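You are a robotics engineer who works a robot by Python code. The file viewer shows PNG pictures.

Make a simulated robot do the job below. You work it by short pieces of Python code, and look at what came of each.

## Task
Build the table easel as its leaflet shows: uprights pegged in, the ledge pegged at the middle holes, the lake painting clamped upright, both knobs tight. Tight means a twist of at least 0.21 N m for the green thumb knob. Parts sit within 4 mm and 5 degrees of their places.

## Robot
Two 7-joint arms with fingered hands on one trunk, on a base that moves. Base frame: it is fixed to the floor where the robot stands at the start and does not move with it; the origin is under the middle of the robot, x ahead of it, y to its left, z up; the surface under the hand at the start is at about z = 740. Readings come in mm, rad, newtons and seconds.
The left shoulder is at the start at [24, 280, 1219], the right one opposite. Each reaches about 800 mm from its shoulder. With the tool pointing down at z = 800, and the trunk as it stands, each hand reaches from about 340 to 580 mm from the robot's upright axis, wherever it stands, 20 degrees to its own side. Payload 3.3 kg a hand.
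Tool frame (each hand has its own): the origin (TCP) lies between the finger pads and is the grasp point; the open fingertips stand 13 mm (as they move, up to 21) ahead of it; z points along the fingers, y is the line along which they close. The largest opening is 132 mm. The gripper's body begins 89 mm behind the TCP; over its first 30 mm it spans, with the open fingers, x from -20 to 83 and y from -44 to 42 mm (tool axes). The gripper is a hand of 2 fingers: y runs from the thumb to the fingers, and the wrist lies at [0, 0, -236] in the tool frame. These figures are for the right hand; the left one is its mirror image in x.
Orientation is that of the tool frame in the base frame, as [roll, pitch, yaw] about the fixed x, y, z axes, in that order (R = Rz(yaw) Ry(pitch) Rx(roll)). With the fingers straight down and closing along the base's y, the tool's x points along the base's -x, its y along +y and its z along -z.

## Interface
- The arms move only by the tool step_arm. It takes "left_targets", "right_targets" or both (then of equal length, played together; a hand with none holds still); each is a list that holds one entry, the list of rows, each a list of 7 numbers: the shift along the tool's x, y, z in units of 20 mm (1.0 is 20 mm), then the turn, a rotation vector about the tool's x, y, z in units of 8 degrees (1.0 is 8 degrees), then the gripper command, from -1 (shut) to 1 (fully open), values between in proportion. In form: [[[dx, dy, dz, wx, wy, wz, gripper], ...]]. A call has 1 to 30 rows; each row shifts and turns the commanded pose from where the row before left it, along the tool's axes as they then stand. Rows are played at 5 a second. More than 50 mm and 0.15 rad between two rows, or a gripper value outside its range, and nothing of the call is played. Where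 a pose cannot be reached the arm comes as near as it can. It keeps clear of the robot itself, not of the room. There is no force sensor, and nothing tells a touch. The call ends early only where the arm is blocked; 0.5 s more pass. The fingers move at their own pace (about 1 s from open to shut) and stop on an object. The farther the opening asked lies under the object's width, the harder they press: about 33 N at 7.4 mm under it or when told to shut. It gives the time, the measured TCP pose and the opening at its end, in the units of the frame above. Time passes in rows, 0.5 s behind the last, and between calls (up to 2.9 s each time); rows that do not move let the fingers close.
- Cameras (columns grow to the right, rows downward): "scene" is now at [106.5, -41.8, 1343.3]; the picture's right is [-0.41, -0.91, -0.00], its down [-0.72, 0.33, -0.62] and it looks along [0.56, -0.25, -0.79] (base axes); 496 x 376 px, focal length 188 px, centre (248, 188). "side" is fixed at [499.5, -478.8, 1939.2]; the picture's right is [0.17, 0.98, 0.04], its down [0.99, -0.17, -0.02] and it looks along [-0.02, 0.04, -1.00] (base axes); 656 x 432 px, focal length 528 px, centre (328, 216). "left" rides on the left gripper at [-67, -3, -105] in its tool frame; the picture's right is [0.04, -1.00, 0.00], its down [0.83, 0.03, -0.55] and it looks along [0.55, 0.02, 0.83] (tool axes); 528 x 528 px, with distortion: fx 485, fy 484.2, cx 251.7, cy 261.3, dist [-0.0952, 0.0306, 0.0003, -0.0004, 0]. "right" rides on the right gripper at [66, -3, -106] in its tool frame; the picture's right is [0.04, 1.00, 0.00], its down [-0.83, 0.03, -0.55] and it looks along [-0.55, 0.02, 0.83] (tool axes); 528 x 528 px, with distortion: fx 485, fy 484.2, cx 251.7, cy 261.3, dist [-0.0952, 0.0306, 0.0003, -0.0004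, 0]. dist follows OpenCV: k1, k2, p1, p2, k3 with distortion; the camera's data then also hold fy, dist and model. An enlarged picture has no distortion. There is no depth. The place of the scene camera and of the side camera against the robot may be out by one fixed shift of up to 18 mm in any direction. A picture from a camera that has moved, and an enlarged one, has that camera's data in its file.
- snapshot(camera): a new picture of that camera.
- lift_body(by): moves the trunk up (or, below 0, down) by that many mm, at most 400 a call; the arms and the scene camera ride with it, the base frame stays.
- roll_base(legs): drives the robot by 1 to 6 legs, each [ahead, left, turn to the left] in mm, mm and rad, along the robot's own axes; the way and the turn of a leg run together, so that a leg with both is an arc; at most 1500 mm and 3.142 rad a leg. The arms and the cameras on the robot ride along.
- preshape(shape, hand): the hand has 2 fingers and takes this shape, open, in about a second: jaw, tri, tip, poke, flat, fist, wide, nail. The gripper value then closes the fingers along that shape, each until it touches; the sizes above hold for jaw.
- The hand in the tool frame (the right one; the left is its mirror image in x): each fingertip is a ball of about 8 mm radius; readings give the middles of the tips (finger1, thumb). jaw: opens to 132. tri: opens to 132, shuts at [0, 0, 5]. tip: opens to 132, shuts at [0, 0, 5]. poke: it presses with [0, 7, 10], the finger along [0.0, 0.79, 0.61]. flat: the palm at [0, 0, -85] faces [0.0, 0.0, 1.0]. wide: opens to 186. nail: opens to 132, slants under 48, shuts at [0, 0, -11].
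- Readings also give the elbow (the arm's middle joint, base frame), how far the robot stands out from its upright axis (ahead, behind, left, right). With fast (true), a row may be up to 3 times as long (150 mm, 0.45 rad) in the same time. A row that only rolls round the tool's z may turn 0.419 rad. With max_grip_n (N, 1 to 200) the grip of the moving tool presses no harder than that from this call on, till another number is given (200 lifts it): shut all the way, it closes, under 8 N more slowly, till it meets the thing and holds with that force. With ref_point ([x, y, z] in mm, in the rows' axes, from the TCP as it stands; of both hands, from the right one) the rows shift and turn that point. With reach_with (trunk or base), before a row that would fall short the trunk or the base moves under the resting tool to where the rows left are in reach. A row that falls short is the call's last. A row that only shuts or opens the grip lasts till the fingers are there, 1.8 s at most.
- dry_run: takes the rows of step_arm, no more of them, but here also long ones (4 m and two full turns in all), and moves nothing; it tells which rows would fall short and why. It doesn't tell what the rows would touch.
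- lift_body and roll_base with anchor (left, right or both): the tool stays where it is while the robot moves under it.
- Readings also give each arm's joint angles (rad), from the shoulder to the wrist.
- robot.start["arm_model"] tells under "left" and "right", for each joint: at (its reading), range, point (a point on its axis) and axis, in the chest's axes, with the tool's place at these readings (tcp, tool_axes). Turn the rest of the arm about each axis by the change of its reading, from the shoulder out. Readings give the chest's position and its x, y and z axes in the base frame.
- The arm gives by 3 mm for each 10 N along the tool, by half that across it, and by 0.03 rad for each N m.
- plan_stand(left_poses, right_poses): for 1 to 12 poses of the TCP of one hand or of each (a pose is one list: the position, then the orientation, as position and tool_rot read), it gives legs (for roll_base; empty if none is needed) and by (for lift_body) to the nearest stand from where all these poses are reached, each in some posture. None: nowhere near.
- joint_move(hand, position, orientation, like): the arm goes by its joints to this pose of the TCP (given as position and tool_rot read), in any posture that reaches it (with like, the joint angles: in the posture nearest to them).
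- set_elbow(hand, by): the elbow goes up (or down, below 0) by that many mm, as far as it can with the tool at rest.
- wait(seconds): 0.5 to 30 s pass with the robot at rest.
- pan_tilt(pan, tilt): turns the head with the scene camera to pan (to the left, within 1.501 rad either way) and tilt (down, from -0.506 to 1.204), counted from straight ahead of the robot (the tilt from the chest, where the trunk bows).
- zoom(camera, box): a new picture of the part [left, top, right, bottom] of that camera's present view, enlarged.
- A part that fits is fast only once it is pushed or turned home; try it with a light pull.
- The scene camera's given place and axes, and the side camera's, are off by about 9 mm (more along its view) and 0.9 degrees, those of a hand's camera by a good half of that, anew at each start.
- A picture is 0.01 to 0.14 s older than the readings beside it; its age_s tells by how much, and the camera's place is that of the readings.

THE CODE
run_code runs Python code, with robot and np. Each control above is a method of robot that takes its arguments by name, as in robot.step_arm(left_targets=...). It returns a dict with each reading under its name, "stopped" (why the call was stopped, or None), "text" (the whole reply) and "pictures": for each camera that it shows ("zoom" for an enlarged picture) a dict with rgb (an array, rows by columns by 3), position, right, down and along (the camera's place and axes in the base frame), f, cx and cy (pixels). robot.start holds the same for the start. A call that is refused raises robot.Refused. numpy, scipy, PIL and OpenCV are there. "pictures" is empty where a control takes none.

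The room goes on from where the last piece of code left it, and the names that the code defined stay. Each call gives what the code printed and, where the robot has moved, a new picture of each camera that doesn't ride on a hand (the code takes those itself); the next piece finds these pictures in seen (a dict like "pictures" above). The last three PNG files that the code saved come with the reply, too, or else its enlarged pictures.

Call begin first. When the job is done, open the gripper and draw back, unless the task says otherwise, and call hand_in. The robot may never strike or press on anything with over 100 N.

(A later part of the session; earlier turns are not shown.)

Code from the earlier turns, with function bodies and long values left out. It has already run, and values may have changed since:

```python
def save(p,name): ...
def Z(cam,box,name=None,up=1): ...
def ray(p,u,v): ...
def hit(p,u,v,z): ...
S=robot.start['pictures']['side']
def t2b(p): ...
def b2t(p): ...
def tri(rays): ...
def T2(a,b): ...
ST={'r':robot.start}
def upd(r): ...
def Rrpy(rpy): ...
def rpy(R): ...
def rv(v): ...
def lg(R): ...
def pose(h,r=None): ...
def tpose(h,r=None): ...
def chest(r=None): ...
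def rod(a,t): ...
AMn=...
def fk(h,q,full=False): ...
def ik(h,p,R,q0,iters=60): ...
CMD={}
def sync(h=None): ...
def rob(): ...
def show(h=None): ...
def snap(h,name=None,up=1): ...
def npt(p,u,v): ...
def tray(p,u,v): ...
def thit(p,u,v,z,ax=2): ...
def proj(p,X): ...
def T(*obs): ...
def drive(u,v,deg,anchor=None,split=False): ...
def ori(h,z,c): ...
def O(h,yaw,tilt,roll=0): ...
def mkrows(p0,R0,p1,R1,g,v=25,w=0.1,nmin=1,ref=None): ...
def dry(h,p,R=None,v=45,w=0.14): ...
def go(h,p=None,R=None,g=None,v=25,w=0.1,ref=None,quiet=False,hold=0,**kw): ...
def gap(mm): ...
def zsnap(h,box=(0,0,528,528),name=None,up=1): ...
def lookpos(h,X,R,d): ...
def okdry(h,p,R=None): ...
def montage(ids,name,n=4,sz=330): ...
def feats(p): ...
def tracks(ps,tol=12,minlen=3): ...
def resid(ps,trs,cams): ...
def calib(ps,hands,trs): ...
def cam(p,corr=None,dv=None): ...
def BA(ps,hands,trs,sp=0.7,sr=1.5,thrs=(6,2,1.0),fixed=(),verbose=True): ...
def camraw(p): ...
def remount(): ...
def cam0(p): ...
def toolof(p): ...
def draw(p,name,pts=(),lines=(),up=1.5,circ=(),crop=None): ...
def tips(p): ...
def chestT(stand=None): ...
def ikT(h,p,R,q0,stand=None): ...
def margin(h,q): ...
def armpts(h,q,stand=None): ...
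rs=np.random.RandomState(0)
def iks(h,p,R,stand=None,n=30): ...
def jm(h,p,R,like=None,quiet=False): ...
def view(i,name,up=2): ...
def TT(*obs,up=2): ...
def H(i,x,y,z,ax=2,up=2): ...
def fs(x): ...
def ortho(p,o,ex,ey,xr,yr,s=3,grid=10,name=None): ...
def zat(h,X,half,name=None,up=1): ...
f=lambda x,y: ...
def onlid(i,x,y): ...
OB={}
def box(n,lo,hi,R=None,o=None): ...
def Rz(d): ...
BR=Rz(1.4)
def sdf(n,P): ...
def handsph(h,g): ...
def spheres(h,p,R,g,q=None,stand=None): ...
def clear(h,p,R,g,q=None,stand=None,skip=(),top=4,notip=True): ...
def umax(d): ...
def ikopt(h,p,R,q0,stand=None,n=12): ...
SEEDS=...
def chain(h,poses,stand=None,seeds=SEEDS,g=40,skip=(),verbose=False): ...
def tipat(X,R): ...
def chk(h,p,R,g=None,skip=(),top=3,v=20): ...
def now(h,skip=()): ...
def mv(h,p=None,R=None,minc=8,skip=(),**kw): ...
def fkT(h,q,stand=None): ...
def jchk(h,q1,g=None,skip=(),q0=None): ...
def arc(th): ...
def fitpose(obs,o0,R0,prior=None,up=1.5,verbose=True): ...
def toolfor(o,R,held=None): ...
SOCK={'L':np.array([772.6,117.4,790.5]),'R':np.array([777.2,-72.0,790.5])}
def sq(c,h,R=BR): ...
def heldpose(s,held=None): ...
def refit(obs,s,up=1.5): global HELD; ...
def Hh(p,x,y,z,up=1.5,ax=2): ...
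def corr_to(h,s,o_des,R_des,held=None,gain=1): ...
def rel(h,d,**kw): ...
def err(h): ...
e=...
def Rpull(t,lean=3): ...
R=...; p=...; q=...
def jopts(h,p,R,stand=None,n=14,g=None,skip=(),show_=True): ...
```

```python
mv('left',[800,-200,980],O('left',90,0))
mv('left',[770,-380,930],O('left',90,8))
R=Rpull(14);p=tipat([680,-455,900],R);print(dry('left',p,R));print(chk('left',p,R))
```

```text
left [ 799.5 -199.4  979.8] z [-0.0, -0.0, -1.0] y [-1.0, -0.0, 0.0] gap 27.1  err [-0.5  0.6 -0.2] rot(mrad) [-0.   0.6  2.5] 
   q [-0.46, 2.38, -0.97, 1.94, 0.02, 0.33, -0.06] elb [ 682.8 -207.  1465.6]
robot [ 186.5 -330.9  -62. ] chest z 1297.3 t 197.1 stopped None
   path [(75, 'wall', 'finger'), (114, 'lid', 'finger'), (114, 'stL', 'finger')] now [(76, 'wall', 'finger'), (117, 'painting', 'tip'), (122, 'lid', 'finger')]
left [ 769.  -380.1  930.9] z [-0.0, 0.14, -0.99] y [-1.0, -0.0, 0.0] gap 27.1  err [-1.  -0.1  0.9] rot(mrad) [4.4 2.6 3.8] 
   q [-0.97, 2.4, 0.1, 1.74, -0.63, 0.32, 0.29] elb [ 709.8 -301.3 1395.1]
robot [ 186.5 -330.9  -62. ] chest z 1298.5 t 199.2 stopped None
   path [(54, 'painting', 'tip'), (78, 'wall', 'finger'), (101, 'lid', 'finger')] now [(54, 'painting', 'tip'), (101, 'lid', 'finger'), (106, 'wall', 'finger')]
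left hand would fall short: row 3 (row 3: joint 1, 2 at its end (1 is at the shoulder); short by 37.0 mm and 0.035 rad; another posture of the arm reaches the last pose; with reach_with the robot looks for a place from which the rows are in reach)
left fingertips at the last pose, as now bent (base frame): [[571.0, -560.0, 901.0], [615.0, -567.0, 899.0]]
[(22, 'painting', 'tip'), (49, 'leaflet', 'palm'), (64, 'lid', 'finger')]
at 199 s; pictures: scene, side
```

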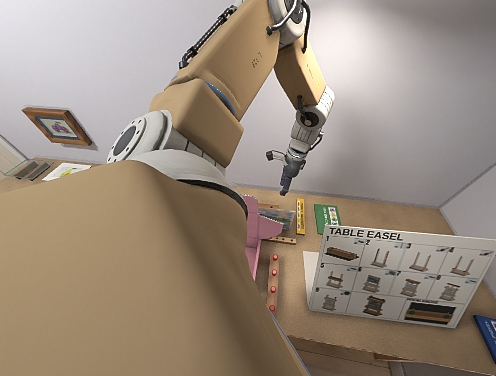

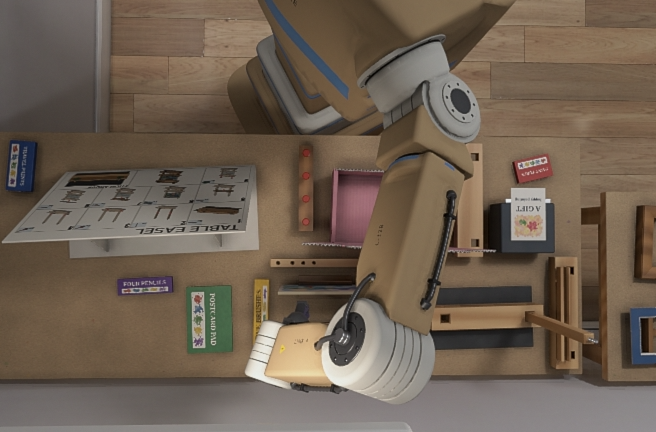

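```python
for tp in([740,-500,1000],[740,-520,1080]):
    print(tp);o_=jopts('left',tp,O('left',90,10))
```

```text
[740, -500, 1000]
[1.92, -0.17, 2.22, 1.44, 0.99, 0.58, 1.36] m 0.23 elb [ 552.8 -480.  1380.2] [(26, 'wall', 'wrist'), (56, 'painting', 'tip')] [ 740.1 -621.7  932.5] [ 854.2  166.6 1717.1]
[1.94, 0.62, -2.33, 1.35, -1.29, 0.43, 0.15] m 0.17 elb [ 691.4 -361.9 1368. ] [(-12, 'painting', 'finger'), (12, 'lid', 'finger')] [ 639.6 -499.9  846.1] [ 845.9 -221.1 1000. ]
[740, -520, 1080]
[2.1, -0.14, 2.27, 1.35, 1.04, 0.81, 1.44] m 0.27 elb [ 551.8 -459.8 1428.9] [(10, 'wall', 'wrist'), (56, 'painting', 'tip')] [ 740.  -620.8  932.5] [ 844.5  178.7 1731. ]
[2.12, 0.48, -2.44, 1.24, -1.37, 0.66, 0.06] m 0.10 elb [ 662.2 -377.1 1416.2] [(-13, 'painting', 'finger'), (7, 'lid', 'finger')] [ 622.6 -520.   859.4] [ 842.1 -225.3 1080. ]
at 199 s; pictures: none, as the robot has not moved
```

```python
def swivel(h,p,R,q0,stand=None,n=40,every=3):
    c,Rc=chestT(stand);pl=Rc.T@(np.array(p,float)-c);Rl=Rc.T@R
    for sg in(1,-1):
        q,e=ik(h,pl,Rl,q0);prev=None
        for i in range(n):
            pp,RR,P,A=fk(h,q,True);nv=np.linalg.svd(np.r_[np.cross(A,pp-P).T,300*A.T])[2][-1]
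            nv=nv*(sg if prev is None else np.sign(nv@prev));prev=nv
            q2,e=ik(h,pl,Rl,q+nv*0.15,10)
            if e>1 or np.linalg.norm(q2-q)<0.03: break
            q=q2
            if i%every==0: print(sg,np.round(q,2).tolist(),armpts(h,q,stand)[0][3])
swivel('left',*CMD['left'],ST['r']['left_joint angles'])
print();swivel('left',[790,-440,840],O('left',90,8),ST['r']['left_joint angles'])
```

```text
1 [-0.98, 2.46, 0.02, 1.74, -0.53, 0.33, 0.34] [ 702.8 -315.2 1399. ]
-1 [-1.0, 2.34, 0.19, 1.72, -0.72, 0.29, 0.25] [ 715.  -292.8 1384.4]
-1 [-1.1, 2.19, 0.47, 1.68, -0.98, 0.21, 0.14] [ 727.9 -265.7 1356.6]
at 199 s; pictures: none, as the robot has not moved
```

```python
mv('left',[790,-400,1130],O('left',90,5))
for tp in([720,-500,1110],[740,-480,1080]):
    print(tp);o_=jopts('left',tp,O('left',90,0))
```

```text
left [ 789.9 -397.4 1130.4] z [0.0, 0.09, -1.0] y [-1.0, -0.0, -0.0] gap 27.1  err [-0.1  2.6  0.4] rot(mrad) [ 3.7 -0.4  0.4] 
   q [-0.48, 2.4, 0.2, 1.64, -1.17, 0.68, 0.0] elb [ 670.2 -244.4 1479.5]
robot [ 186.5 -330.9  -62. ] chest z 1298.5 t 201.5 stopped None
   path [(71, 'painting', 'tip'), (85, 'wall', 'finger'), (108, 'lid', 'finger')] now [(86, 'wall', 'finger'), (183, 'lid', 'finger'), (224, 'leaflet', 'finger')]
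[720, -500, 1110]
[2.3, -0.2, 2.25, 1.71, 0.97, 0.63, 1.2] m 0.20 elb [ 520.2 -437.4 1477.5] [(42, 'wall', 'wrist'), (80, 'stL', 'tip')] [ 645.8 -546.8 1032.1] [ 822.4  179.1 1728.2]
[2.31, 0.75, -2.33, 1.64, -1.33, 0.5, 0.27] m 0.14 elb [ 692.5 -293.1 1436.4] [(33, 'leaflet', 'tip'), (41, 'wall', 'wrist')] [ 647.5 -501.6  997.3] [ 819.8 -287.1 1136.9]
[-0.71, 2.49, 0.56, 1.69, -1.1, 0.59, 0.35] m 0.08 elb [ 674.4 -295.5 1463.7] [(86, 'wall', 'finger'), (140, 'leaflet', 'tip')] [ 720. -500. 1110.] [ 789.6 -392.4 1131.3]
[740, -480, 1080]
[2.23, -0.15, 2.22, 1.73, 0.94, 0.55, 1.11] m 0.25 elb [ 541.8 -441.9 1460.8] [(46, 'wall', 'wrist'), (65, 'stL', 'tip')] [ 650.1 -548.1 1019.2] [ 824.5  184.5 1734.3]
[-0.73, 2.42, 0.48, 1.71, -1.04, 0.52, 0.31] m 0.14 elb [ 687.1 -283.8 1450.2] [(86, 'wall', 'finger'), (136, 'leaflet', 'finger')] [ 740.  -479.9 1080. ] [ 789.6 -392.4 1131.3]
[2.25, 0.85, -2.31, 1.65, -1.34, 0.4, 0.2] m 0.13 elb [ 708.5 -276.8 1412.6] [(42, 'wall', 'wrist'), (55, 'leaflet', 'finger')] [ 671.4 -480.6  984.4] [ 823.9 -277.9 1137.2]
at 201 s; pictures: scene, side
```

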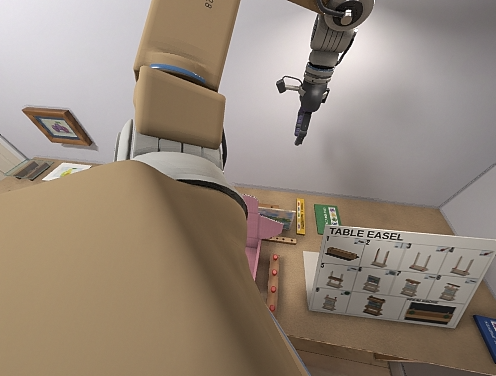

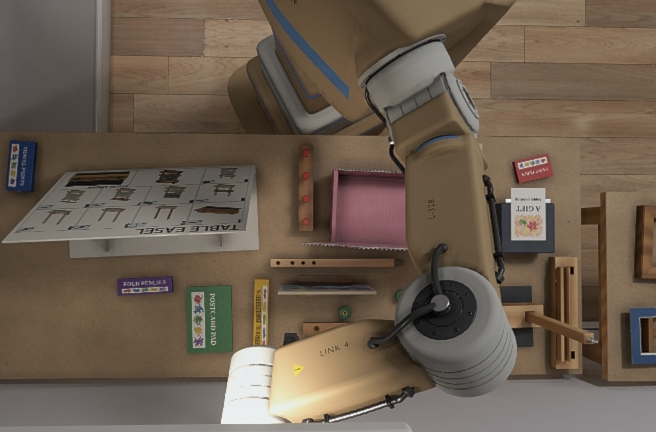

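```python
print('right wall foot',thit(S,110,60,0),thit(S,95,60,100))
upd(robot.lift_body(by=90));sync()
drive(168,-331,-62);drive(168,-331,-28);drive(185,-490,-28);show()
o_=jopts('left',[640,-330,1200],O('left',90,0))
R=Rpull(14);b=chain('left',[(tipat([656.5,-447,751],R),R),(tipat([656.5,-527,751],Rpull(5)),Rpull(5)),([690,-450,1050],O('left',90,0))],(*rob(),1250),SEEDS[:3],verbose=True)
```

```text
right wall foot [  -36.1 -1093.7     0. ] [   -3.4 -1108.    100. ]
left [ 721.2 -207.4 1196.8] z [-0.06, 0.08, -1.0] y [-0.83, -0.56, 0.0] gap 27.1  err [0. 0. 0.] rot(mrad) [0. 0. 0.] 
   q [-0.47, 2.46, 0.15, 1.64, -1.11, 0.73, 0.02] elb [ 530.8 -153.7 1548.3]
right [ 406.3 -868.  1249.4] z [0.17, -0.02, -0.99] y [-0.14, -0.99, -0.0] gap 132.2  err [0. 0. 0.] rot(mrad) [0. 0. 0.] 
   q [2.29, 0.62, -1.74, 1.98, -1.48, 0.48, -2.12] elb [ 176.2 -969.4 1522.9]
robot [ 184.9 -491.6  -27.9] chest z 1357.4 t 208.3 stopped None
[-0.46, 2.42, 0.6, 2.08, -1.12, 0.6, 0.02] m 0.15 elb [ 531.6 -149.7 1551.1] [(129, 'lid', 'tip'), (152, 'wall', 'wrist')] [ 640.  -329.9 1194.1] [ 720.4 -204.1 1200.1]
[2.53, 0.83, -2.29, 2.06, -1.34, 0.55, -0.02] m 0.13 elb [ 552.3 -138.6 1520.5] [(27, 'lid', 'tip'), (152, 'wall', 'wrist')] [ 596.1 -374.6 1105.6] [ 720.4 -119.5 1206. ]
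[2.56, -0.37, 2.32, 2.1, 0.85, 0.64, 0.43] m 0.04 elb [ 447.7 -405.4 1580.9] [(50, 'lid', 'tip'), (132, 'wall', 'finger')] [ 254.7 -369.4 1120.2] [ 758.   153.2 1767.9]
score 0.19 margin 0.27 (np.float64(19.471827161824578), 'leaflet')
   [1.32, 0.11, -2.15, 0.89, -1.19, 0.16, -0.22]
   [1.3, -0.02, -2.13, 0.68, -1.1, 0.26, -0.26]
   [2.2, 0.44, -2.25, 1.61, -1.17, 0.55, 0.0]
at 208 s; pictures: scene, side
```

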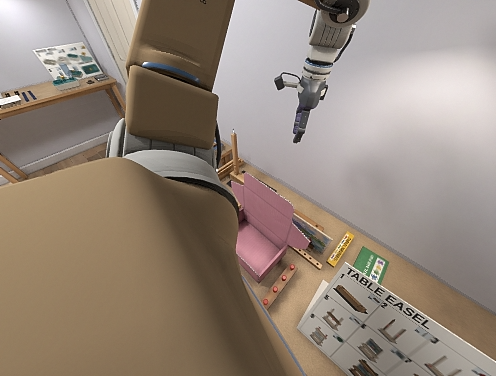

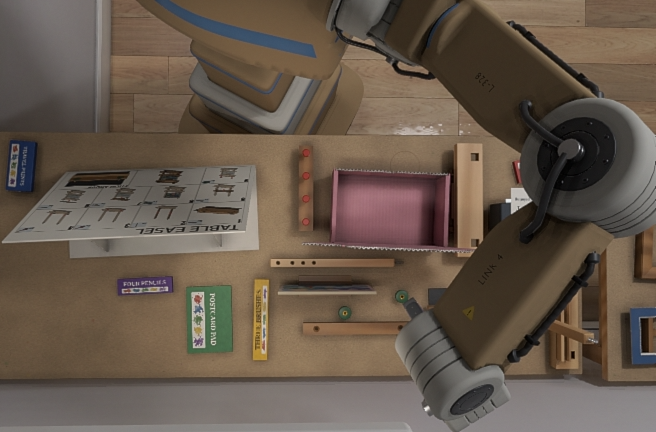

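```python
print(ST['r']['trunk travel left (down, up)'])
R=O('left',90,0);tp=[730,-400,1200]
q,e=ikopt('left',tp,R,[2.3,0.6,-2.3,1.6,-1.3,0.6,0]);print(np.round(q,2).tolist(),e,jchk('left',q))
jm('left',tp,R,q)
print(dry('left',[700,-470,1000],Rpull(10)))
```

```text
[-640.0, 121.0]
[2.3, 0.49, -2.35, 1.45, -1.28, 0.66, -0.28] 0.03013683565690837 ([(17, 'lid', 'tip'), (110, 'leaflet', 'tip'), (133, 'wall', 'wrist')], array([ 643.1, -424.1, 1056.9]), array([ 730. , -110.1, 1202.3]))
left [ 731.7 -399.6 1200.3] z [-0.0, -0.0, -1.0] y [-1.0, -0.0, 0.0] gap 27.1  err [1.7 0.4 0.3] rot(mrad) [-0.   3.6  1.5] 
   q [2.28, 0.52, -2.28, 1.44, -1.35, 0.64, -0.31] elb [ 577.7 -240.2 1517.1]
robot [ 184.8 -491.2  -27.9] chest z 1359.0 t 212.9 stopped None
every row is in reach
left fingertips at the last pose, as now bent (base frame): [[588.0, -577.0, 996.0], [633.0, -585.0, 994.0]]
at 213 s; pictures: scene, side
```

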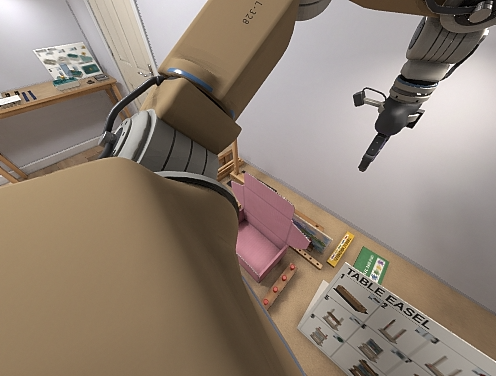

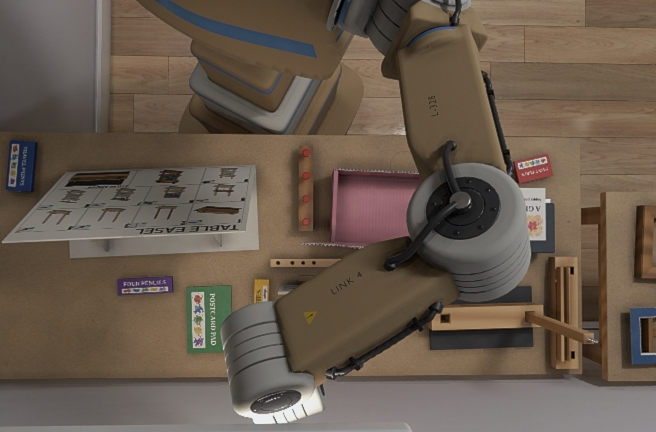

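```python
upd(robot.lift_body(by=-100));sync();show()
mv('left',[690,-475,960],Rpull(12),quiet=True)
R=Rpull(14)
mv('left',tipat([662,-462,860],R),R,v=15)
mv('left',tipat([656.5,-449,790],R),R,v=10)
s=snap('left');G=np.array([656.5,-447,751]);draw(s,'a.png',pts=[G+[0,0,7]],circ=[(G+R[:,1]*22,8),(G-R[:,1]*22,8)],up=1.5,lines=[[(647.5,-458,758),(647.5,-300,758)],[(665.5,-458,758),(665.5,-300,758)]])
```

```text
left [ 729.  -399.5 1100.9] z [-0.0, -0.0, -1.0] y [-1.0, -0.0, 0.0] gap 27.1  err [0. 0. 0.] rot(mrad) [0. 0. 0.] 
   q [2.23, 0.55, -2.15, 1.42, -1.46, 0.56, -0.35] elb [ 589.8 -238.3 1401.3]
right [ 405.4 -867.7 1150.3] z [0.17, -0.02, -0.98] y [-0.14, -0.99, -0.0] gap 132.2  err [0. 0. 0.] rot(mrad) [0. 0. 0.] 
   q [2.31, 0.62, -1.75, 2.0, -1.46, 0.49, -2.11] elb [ 173.6 -970.4 1423.6]
robot [ 184.8 -491.2  -27.9] chest z 1257.3 t 214.8 stopped None
left [ 665.1 -465.1  866.1] z [-0.05, 0.24, -0.97] y [-1.0, -0.0, 0.05] gap 27.1  err [ 2.8 -1.9  1.3] rot(mrad) [ 1.  -0.4  0.4] 
   q [1.68, 0.14, -2.28, 1.25, -1.18, 0.35, 0.0] elb [ 601.  -373.5 1269.2]
robot [ 184.8 -491.2  -27.9] chest z 1258.3 t 218.9 stopped None
   path [(24, 'painting', 'finger'), (34, 'leaflet', 'palm'), (65, 'lid', 'camera')] now [(25, 'painting', 'finger'), (36, 'leaflet', 'palm'), (69, 'lid', 'camera')]
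left [ 659.6 -449.5  792.2] z [-0.05, 0.24, -0.97] y [-1.0, -0.0, 0.05] gap 27.1  err [ 2.9  0.7 -2.6] rot(mrad) [ 1.  -0.4  0.4] 
   q [1.46, 0.14, -2.24, 1.08, -1.14, 0.22, -0.09] elb [ 597.  -373.1 1209.7]
robot [ 184.8 -491.2  -27.9] chest z 1260.9 t 221.0 stopped None
   path [(12, 'painting', 'finger'), (25, 'u1', 'tip'), (30, 'brush', 'tip')] now [(11, 'painting', 'finger'), (24, 'u1', 'tip'), (27, 'brush', 'tip')]
at 221 s; pictures: scene, side, a.png
```

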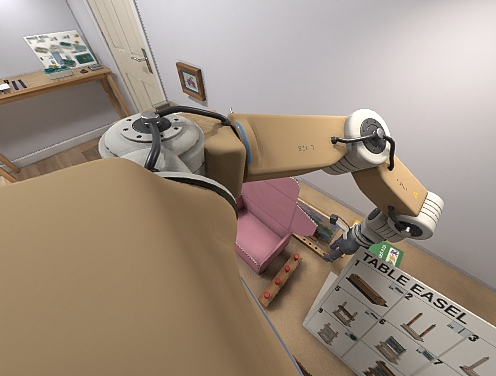

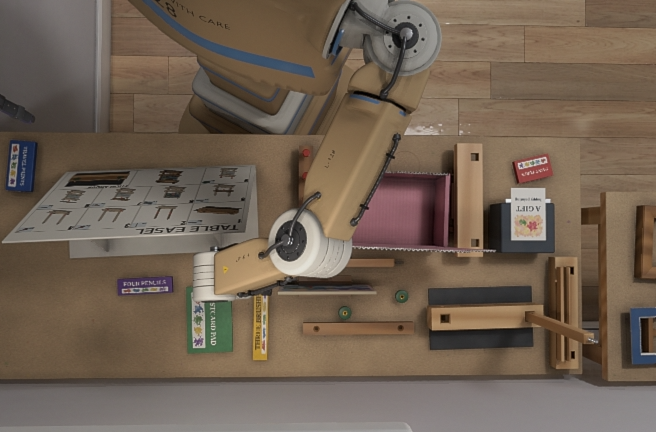

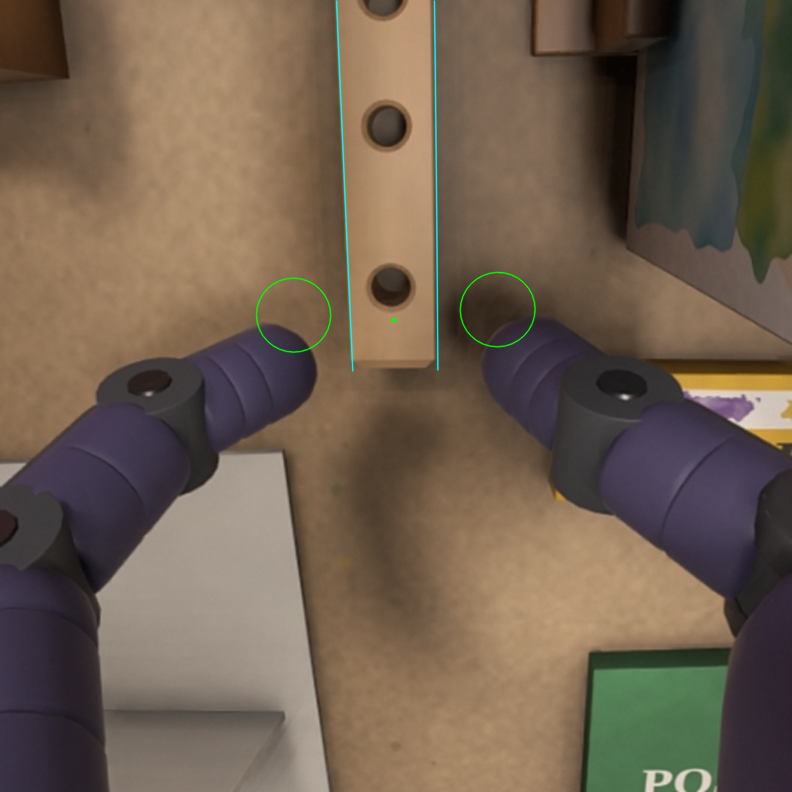

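```python
def rebase(h):
    s=snap(h);CMD[h]=toolof(s);return s
rebase('left')
R=Rpull(14);R2=Rpull(7)
def stroke(v0,v1,back=True):
    mv('left',tipat([656,v0,752],R),R,v=8,skip=('u1','leafbase'),minc=2,quiet=True)
    go('left',g=-1,max_grip_n=8,hold=2,quiet=True);print('gap',ST['r']['left_finger_gap'],err('left'),ST['r']['left_fingertips'])
    mv('left',tipat([656,v1,752.5],R2),R2,v=8,skip=('u1','leafbase'),minc=2,quiet=True);print(err('left'),now('left',('u1','leafbase')))
    go('left',g=gap(28),hold=2,quiet=True)
    mv('left',tipat([656,v1,772],R2),R2,v=8,skip=('u1','leafbase'),minc=2,quiet=True)
    mv('left',tipat([656,-449,772],R),R,v=15,skip=('u1','leafbase'),minc=2,quiet=True)
stroke(-448,-525)
s=snap('left');draw(s,'a.png',up=1.5,lines=[[(647.5,-558,758),(647.5,-300,758)],[(665.5,-558,758),(665.5,-300,758)]])
```

```text
gap 14.2 [-0.2 -1.7  2.2 -0.  -0.4  0.4] [[-1.2, 14.7, 4.3], [0.4, -15.2, 5.2]]
[ 0.  -0.5  0.9  1.  -5.1 -2.7] [(12, 'table', 'finger'), (14, 'leaflet', 'wrist'), (20, 'leafrib2', 'palm')]
at 232 s; pictures: scene, side, a.png
```

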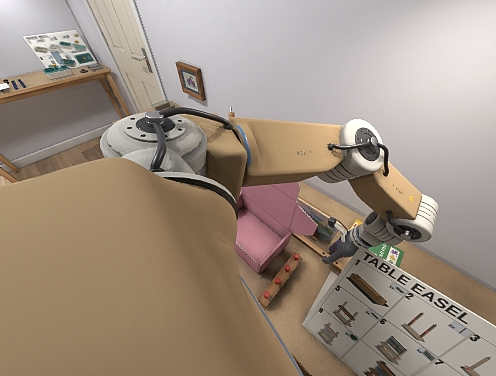

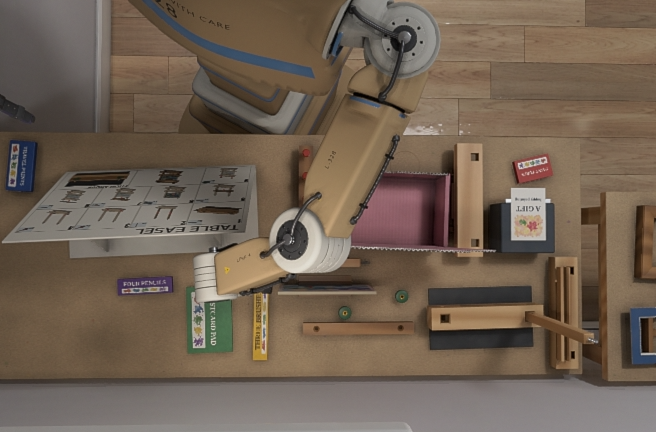

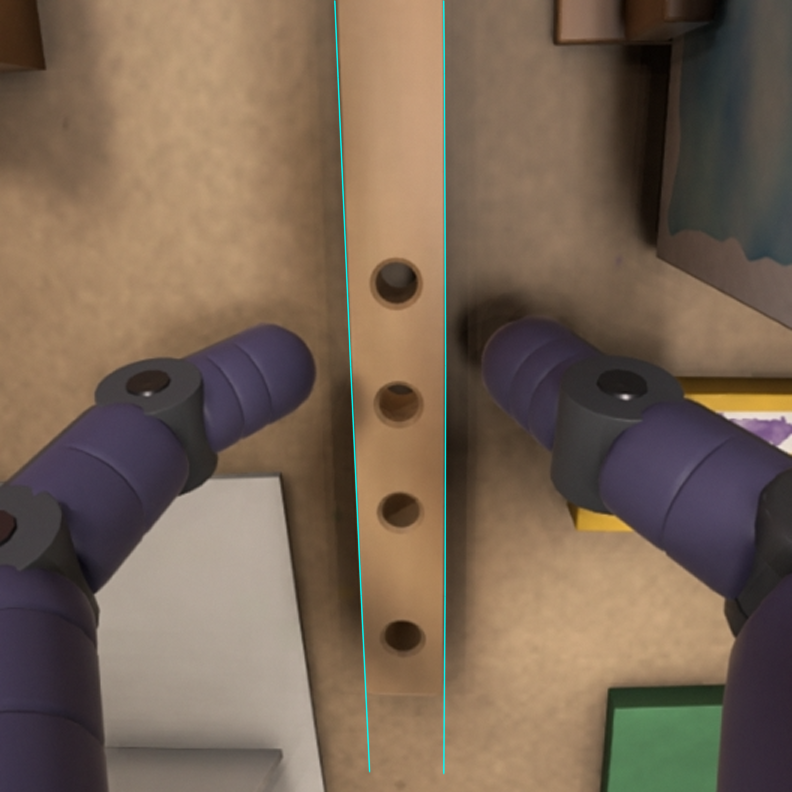

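```python
stroke(-448,-528);stroke(-448,-528)
s=snap('left');draw(s,'a.png',up=1.5,lines=[[(647.5,-558,758),(647.5,-418,758),(665.5,-418,758),(665.5,-558,758)]])
zat('side',[656,-560,760],70,'b.png',1.2)
```

```text
gap 14.0 [-0.   0.6  0.9  2.  -3.3  0.7] [[0.3, 14.4, 5.0], [-0.4, -14.6, 3.6]]
[-0.6 -1.3  0.1  3.9 -6.1 -4.9] [(11, 'table', 'finger'), (12, 'leaflet', 'wrist'), (17, 'leafrib', 'finger')]
gap 14.9 [-0.3 -1.4  0.5  1.  -2.3 -1.1] [[-0.4, 15.5, 5.1], [-0.1, -14.9, 5.1]]
[ 0.6 -0.8  0.4  7.   0.8  3. ] [(11, 'table', 'finger'), (13, 'leaflet', 'wrist'), (17, 'leafrib', 'finger')]
at 252 s; pictures: scene, side, a.png, b.png
```

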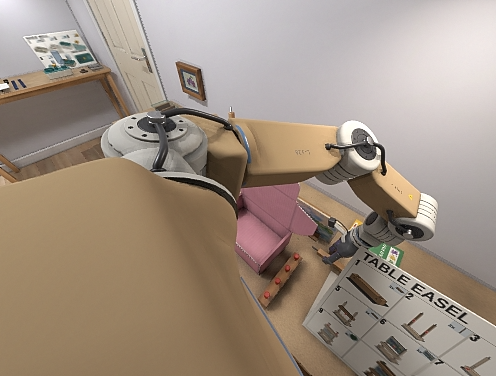

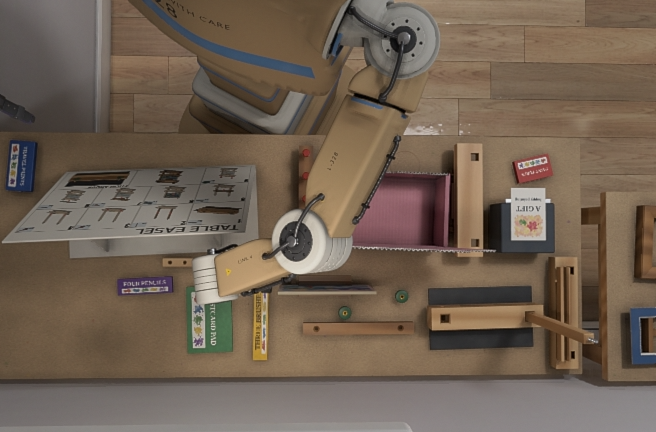

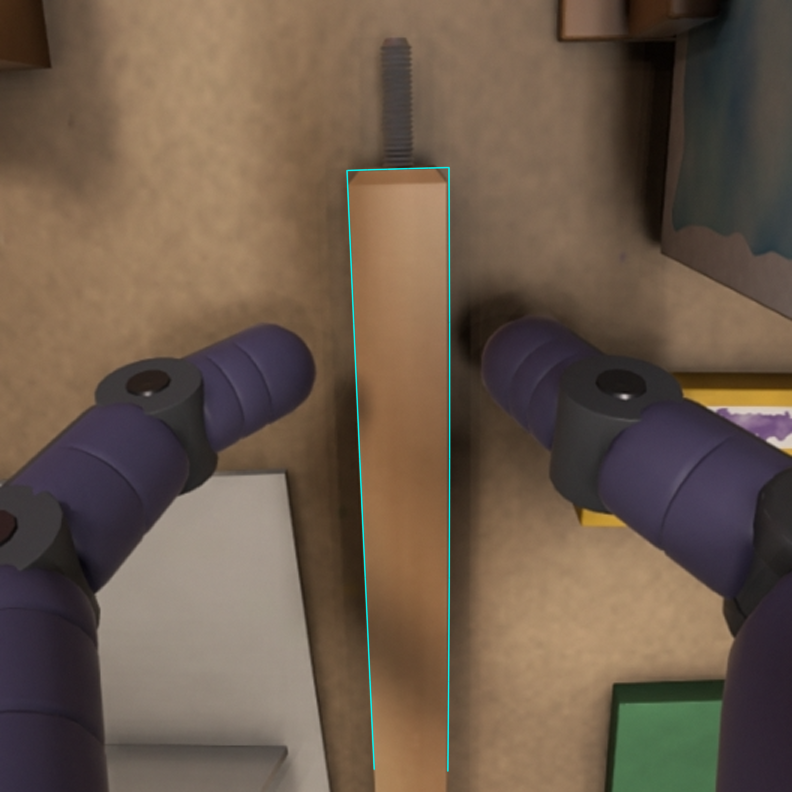

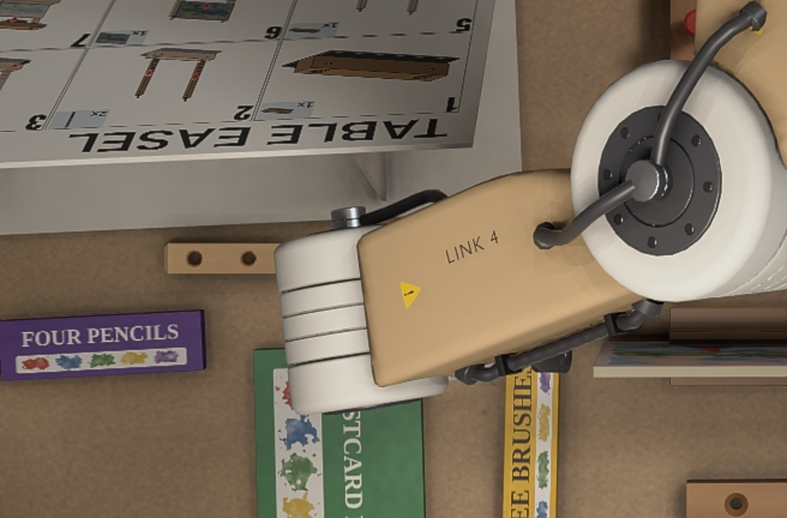

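```python
mv('left',tipat([656.3,-448,749.7],R),R,v=6,skip=('u1','leafbase'),minc=2,quiet=True)
go('left',g=-1,max_grip_n=5,hold=3,quiet=True);print('gap',ST['r']['left_finger_gap'],err('left'),ST['r']['left_fingertips'])
del OB['u1']
mv('left',tipat([656.3,-453,820],R),R,v=8,skip=('leafbase',),minc=2,quiet=True)
Rv=Rpull(5,2)
mv('left',tipat([660,-460,900],Rv),Rv,v=8,minc=5,quiet=True)
snap('left','a.png',1)
Rv=Rpull(0,0)
mv('left',tipat([666,-465,1010],Rv),Rv,v=8,minc=5,quiet=True)
mv('left',tipat([675,-465,1060],Rv),Rv,v=10,minc=5,hold=4)
s=snap('left','b.png',1.5)
```

```text
gap 12.8 [ 1.1 -1.6  2.4 -1.1 -4.2  0.5] [[-0.5, 13.9, 6.2], [-0.2, -16.4, 4.4]]
left [ 675.3 -466.6 1065.1] z [0.0, 0.0, -1.0] y [-1.0, -0.0, -0.0] gap 10.7  err [ 0.3 -1.6  0.1] rot(mrad) [ 2.  -0.6  0.5] 
   q [2.2, 0.44, -2.13, 1.65, -1.26, 0.52, 0.04] elb [ 591.4 -271.7 1405.4]
robot [ 184.8 -491.2  -27.9] chest z 1258.7 t 264.5 stopped None
   path [(61, 'leaflet', 'finger'), (113, 'lid', 'tip'), (141, 'leafrib2', 'tip')] now [(85, 'leaflet', 'finger'), (138, 'lid', 'tip'), (164, 'leafrib2', 'tip')]
at 265 s; pictures: scene, side, a.png, b.png
```

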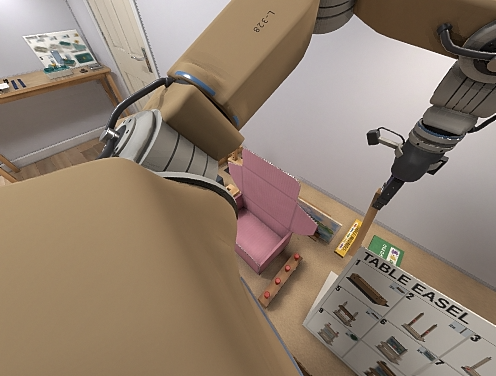

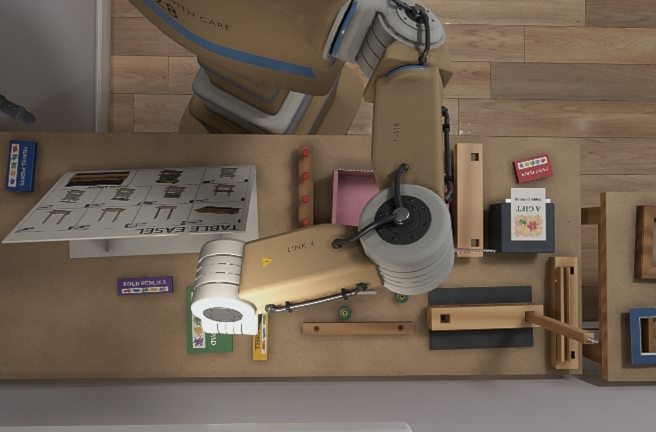

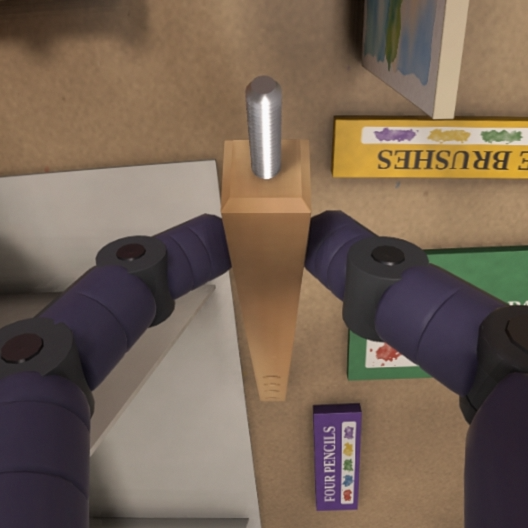

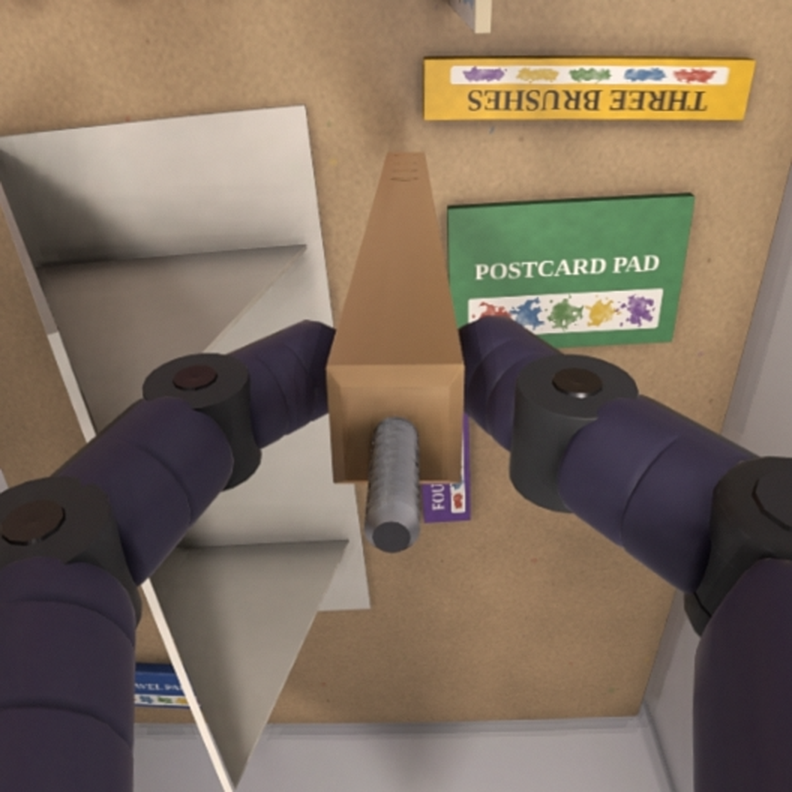

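```python
print(ST['r']['left_fingertips'])
go('left',g=-1,max_grip_n=25,hold=4);print(ST['r']['left_fingertips'])
s=snap('left','a.png',1.5)
z=zsnap('left',(210,70,330,190),'b.png',1.5)
```

```text
[[-0.3, 14.9, 6.4], [0.0, -15.1, 4.7]]
left [ 675.3 -466.6 1065. ] z [0.0, 0.0, -1.0] y [-1.0, -0.0, -0.0] gap 11.8  err [ 0.3 -1.6  0. ] rot(mrad) [ 2.  -0.6  0.5] 
   q [2.2, 0.44, -2.13, 1.65, -1.26, 0.52, 0.04] elb [ 591.4 -271.7 1405.4]
robot [ 184.8 -491.2  -27.9] chest z 1258.7 t 265.6 stopped None
[[0.6, 14.2, 6.6], [-0.3, -13.8, 3.1]]
at 266 s; pictures: scene, side, a.png, b.png
```

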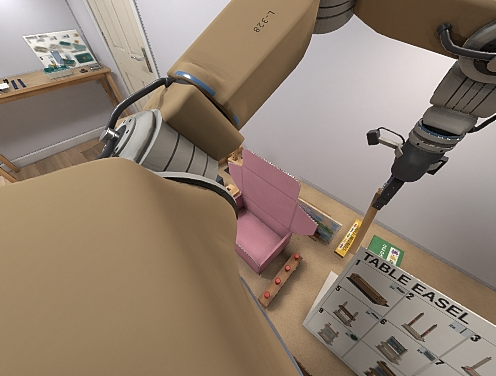

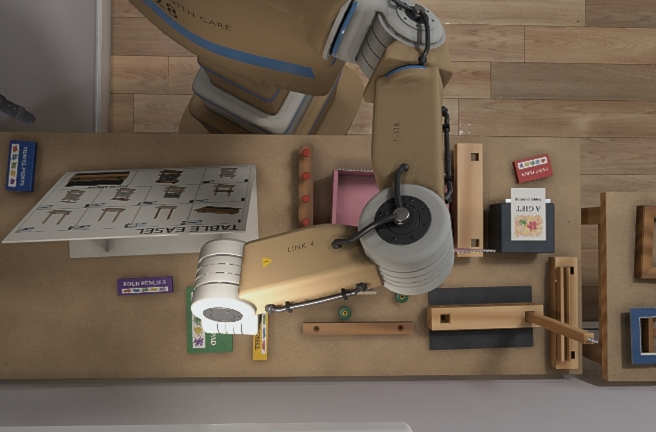

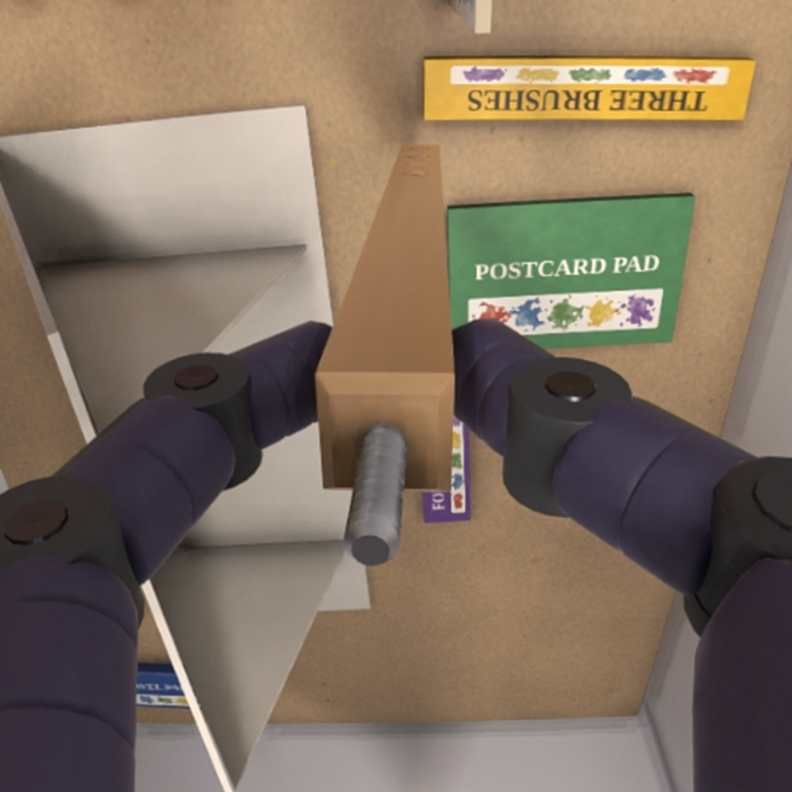

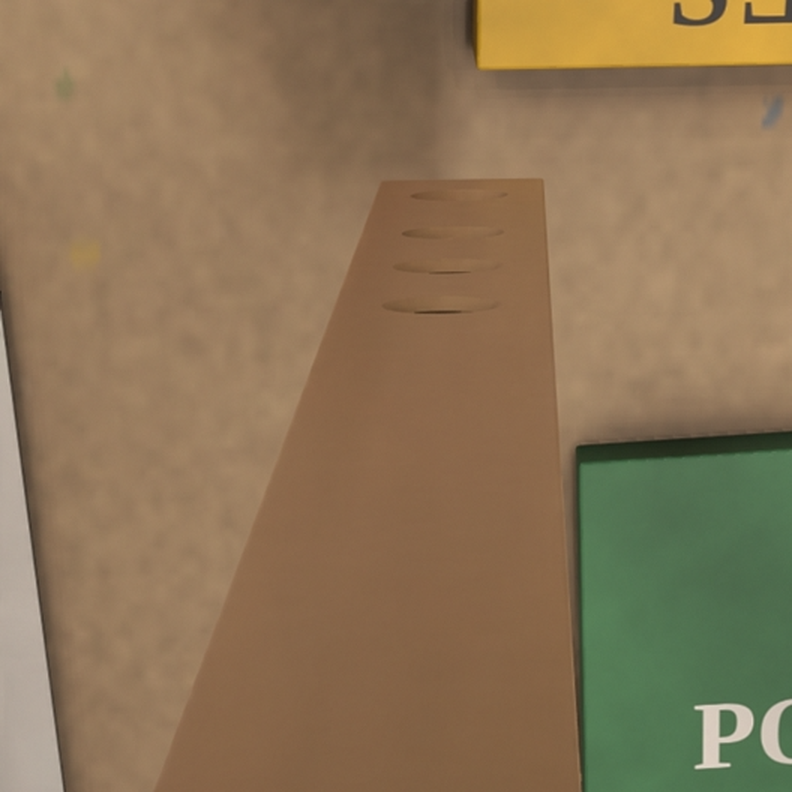

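```python
obs=[(s,(9,9,275),317,373),(s,(9,-9,275),454,372),(s,(-9,9,275),324,488),(s,(-9,-9,275),450,490),
 (z,(9,9,3),381,181),(z,(9,-9,3),544,179),(z,(9,0,18),460,196),(z,(9,0,50),453,232),(z,(9,0,74),447,266),(z,(9,0,98),441,305)]
o,R=refit(obs,s);tp,tR=toolof(s);print('tip in part',R.T@(tp+5*tR[:,2]-o))
rebase('left')
a=toolfor([790,-475,825],Rz(90));mv('left',*a,v=15,quiet=True)
a=toolfor([790,-440,825],Rz(1.4));mv('left',*a,v=15,w=0.07)
drive(185,-200,-28);show('left');print(now('left'))
s=rebase('left');print(heldpose(s)[0])
a=toolfor(SOCK['R']+[-22,0,25],BR);print(dry('left',*a),chk('left',*a))
```

```text
res px [-0.7, -1.2, -0.1, 0.1, -0.3, -0.1, 0.8, 0.1, -0.9, -0.4, 0.3, -0.9, -0.4, -0.9, 0.2, 0.7, 0.6, 0.6, 0.3, 1.2]
origin [ 689.8 -500.6  813.8] rot vs base [-9.2  3.7 88. ]
tip in part [ -1.7  -0.5 249.2]
NOT MOVED [(90, 'wall', 'finger'), (102, 'leaflet', 'finger'), (151, 'lid', 'tip')] left hand would fall short: row 3 (row 3: joint 3, 5 at its end (1 is at the shoulder); short by 35.0 mm and 0.052 rad; another posture of the arm reaches the last pose; with reach_with the robot looks for a place from which the rows are in reach)
left fingertips at the last pose, as now bent (base frame): [[684.0, -602.0, 1075.0], [711.0, -606.0, 1075.0]]
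Traceback (most recent call last):
  File "code66", line 6, in <module>
    a=toolfor([790,-475,825],Rz(90));mv('left',*a,v=15,quiet=True)
                                     ~~^^^^^^^^^^^^^^^^^^^^^^^^^^^
  File "code34", line 15, in mv
    if c[0][0]<minc or not ok: print('NOT MOVED',c,tx[:400]);raise RuntimeError('check')
                                                             ^^^^^^^^^^^^^^^^^^^^^^^^^^^
RuntimeError: check
at 266 s; pictures: scene, side
```

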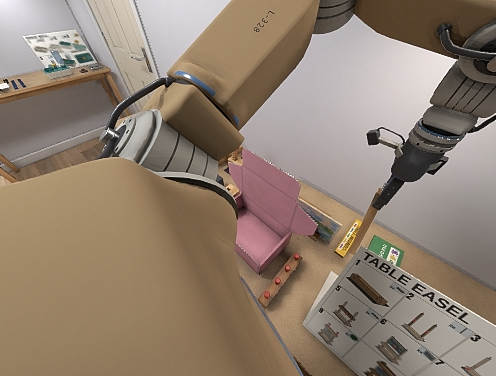

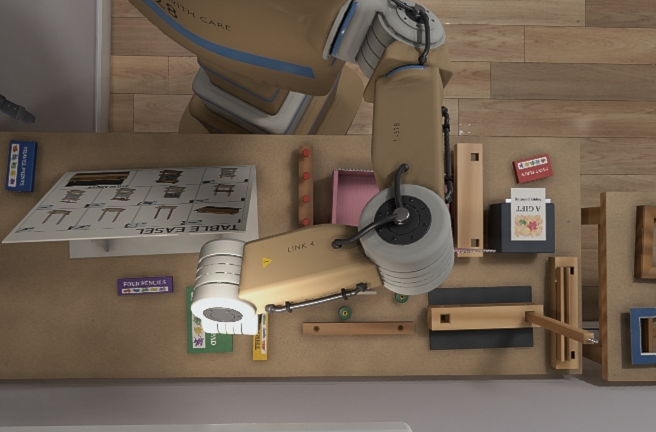

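```python
r=upd(robot.lift_body(by=90,anchor='left'));sync();rebase('left');show()
for X_,y in(([720,-490,825],90),([720,-490,825],45),([770,-450,825],1.4)):
    a=toolfor(X_,Rz(y));print(dry('left',*a)[:200],chk('left',*a))
```

```text
left [ 676.2 -465.5 1065.1] z [0.0, 0.0, -1.0] y [-1.0, -0.0, -0.0] gap 11.8  err [-0.2  0.7  0. ] rot(mrad) [0.5 0.1 0.4] 
   q [2.0, 0.44, -2.2, 1.66, -1.11, 0.34, 0.1] elb [ 610.1 -281.5 1445.2]
right [ 407.  -868.3 1238.2] z [0.17, -0.02, -0.98] y [-0.14, -0.99, -0.0] gap 132.2  err [0. 0. 0.] rot(mrad) [0. 0. 0.] 
   q [2.31, 0.62, -1.75, 1.99, -1.47, 0.49, -2.12] elb [ 175.3 -970.2 1511.4]
robot [ 184.8 -491.2  -27.9] chest z 1344.8 t 267.6 stopped None
every row is in reach
left fingertips at the last pose, as now bent (base frame): [[612.0, -605.0, 1075.0], [639.0, -610.0, 1075.0]] [(101, 'leaflet', 'finger'), (154, 'lid', 'tip'), (157, 'wall', 'wrist')]
every row is in reach
left fingertips at the last pose, as now bent (base frame): [[616.0, -595.0, 1075.0], [632.0, -618.0, 1075.0]] [(93, 'leaflet', 'finger'), (145, 'lid', 'tip'), (155, 'wall', 'camera')]
every row is in reach
left fingertips at the last pose, as now bent (base frame): [[682.0, -561.0, 1074.0], [678.0, -589.0, 1075.0]] [(94, 'leaflet', 'finger'), (97, 'wall', 'camera'), (142, 'lid', 'tip')]
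at 268 s; pictures: scene, side
```

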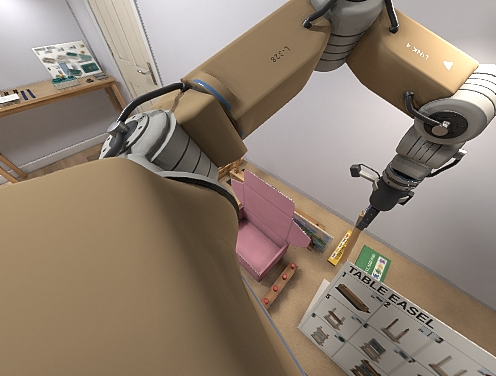

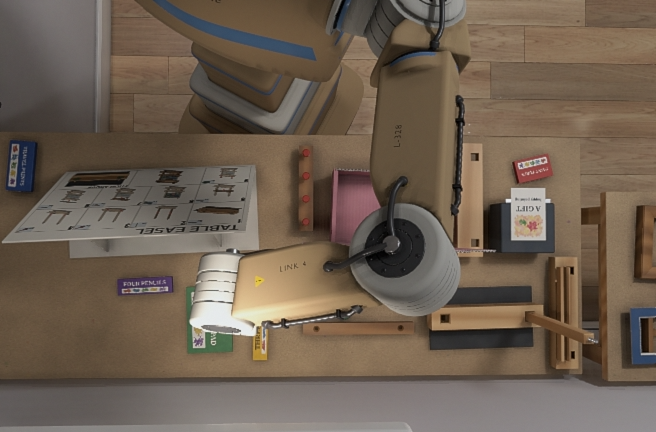

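```python
a=toolfor([730,-490,825],Rz(60));mv('left',*a,v=15,w=0.07,quiet=True)
a=toolfor([785,-450,825],Rz(1.4));mv('left',*a,v=15,w=0.07)
drive(172,-220,-28);show('left');print(now('left'))
s=rebase('left');print(heldpose(s)[0])
a=toolfor(SOCK['R']+[-22,0,25],BR);print(dry('left',*a),chk('left',*a))
```

```text
left [ 781.2 -451.9 1080.6] z [0.14, 0.06, -0.99] y [-0.03, 1.0, 0.05] gap 11.7  err [-1.4 -1.1  1.5] rot(mrad) [-5.5  3.1 -0.8] 
   q [1.96, 0.35, -2.26, 1.23, -1.18, 0.36, -1.77] elb [ 608.2 -309.3 1435.4]
robot [ 184.8 -491.2  -27.9] chest z 1346.2 t 273.2 stopped None
   path [(82, 'wall', 'camera'), (143, 'leaflet', 'finger'), (184, 'lid', 'finger')] now [(83, 'wall', 'camera'), (195, 'lid', 'finger'), (198, 'leaflet', 'tip')]
left [ 766.8 -182.9 1079.7] z [0.14, 0.06, -0.99] y [-0.03, 1.0, 0.05] gap 11.7  err [0. 0. 0.] rot(mrad) [0. 0. 0.] 
   q [1.96, 0.35, -2.26, 1.23, -1.18, 0.36, -1.76] elb [ 596.3  -40.  1433.2]
robot [ 174.3 -221.1  -28.1] chest z 1346.5 t 275.7 stopped None
[(98, 'wall', 'camera'), (140, 'lid', 'finger'), (203, 'painting', 'tip')]
[ 769.3 -183.3  825.7]
every row is in reach
left fingertips at the last pose, as now bent (base frame): [[732.0, -186.0, 1066.0], [728.0, -213.0, 1065.0]] [(99, 'wall', 'camera'), (123, 'lid', 'finger'), (148, 'stL', 'finger')]
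at 276 s; pictures: scene, side
```

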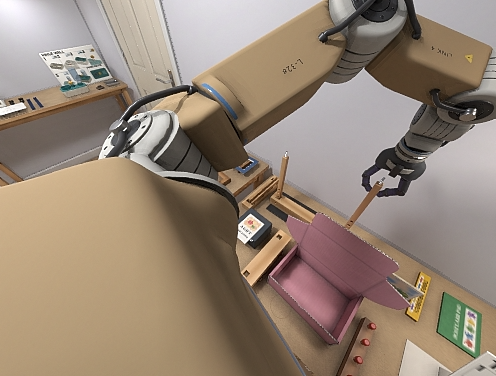

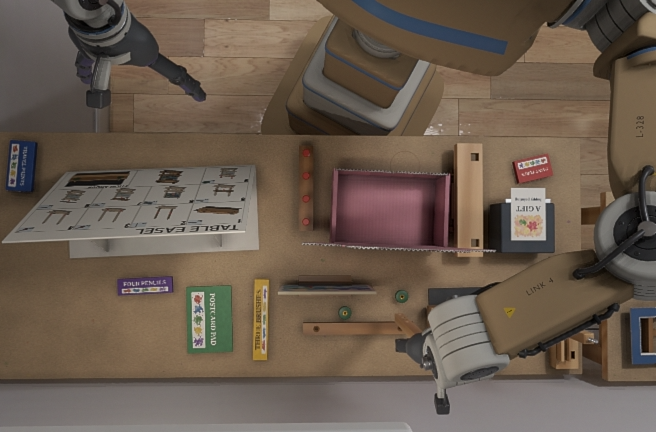

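```python
mv('left',*a,v=12,hold=2)
s=snap('left');o,R=heldpose(s);print(o)
z=zat('left',SOCK['R']+[-10,0,10],55)
draw(z,'a.png',lines=[sq(SOCK['R'],11.7),sq(o+3*R[:,2],9,R)],up=1.5);draw(s,'b.png',up=1.5,lines=[sq(o+275*R[:,2],9,R)])
```

```text
left [ 754.5  -73.3 1068.6] z [0.15, 0.06, -0.99] y [-0.03, 1.0, 0.06] gap 11.6  err [ 1.7 -0.5 -1. ] rot(mrad) [-2.3 -3.8 -3.3] 
   q [2.03, 0.72, -2.26, 1.6, -1.21, 0.16, -1.81] elb [ 596.8   71.7 1431.3]
robot [ 174.2 -221.4  -28.1] chest z 1346.8 t 278.2 stopped None
   path [(99, 'wall', 'camera'), (123, 'lid', 'finger'), (148, 'stL', 'finger')] now [(111, 'wall', 'camera'), (125, 'lid', 'finger'), (145, 'stL', 'finger')]
[757.2 -73.4 815.1]
at 278 s; pictures: scene, side, a.png, b.png
```

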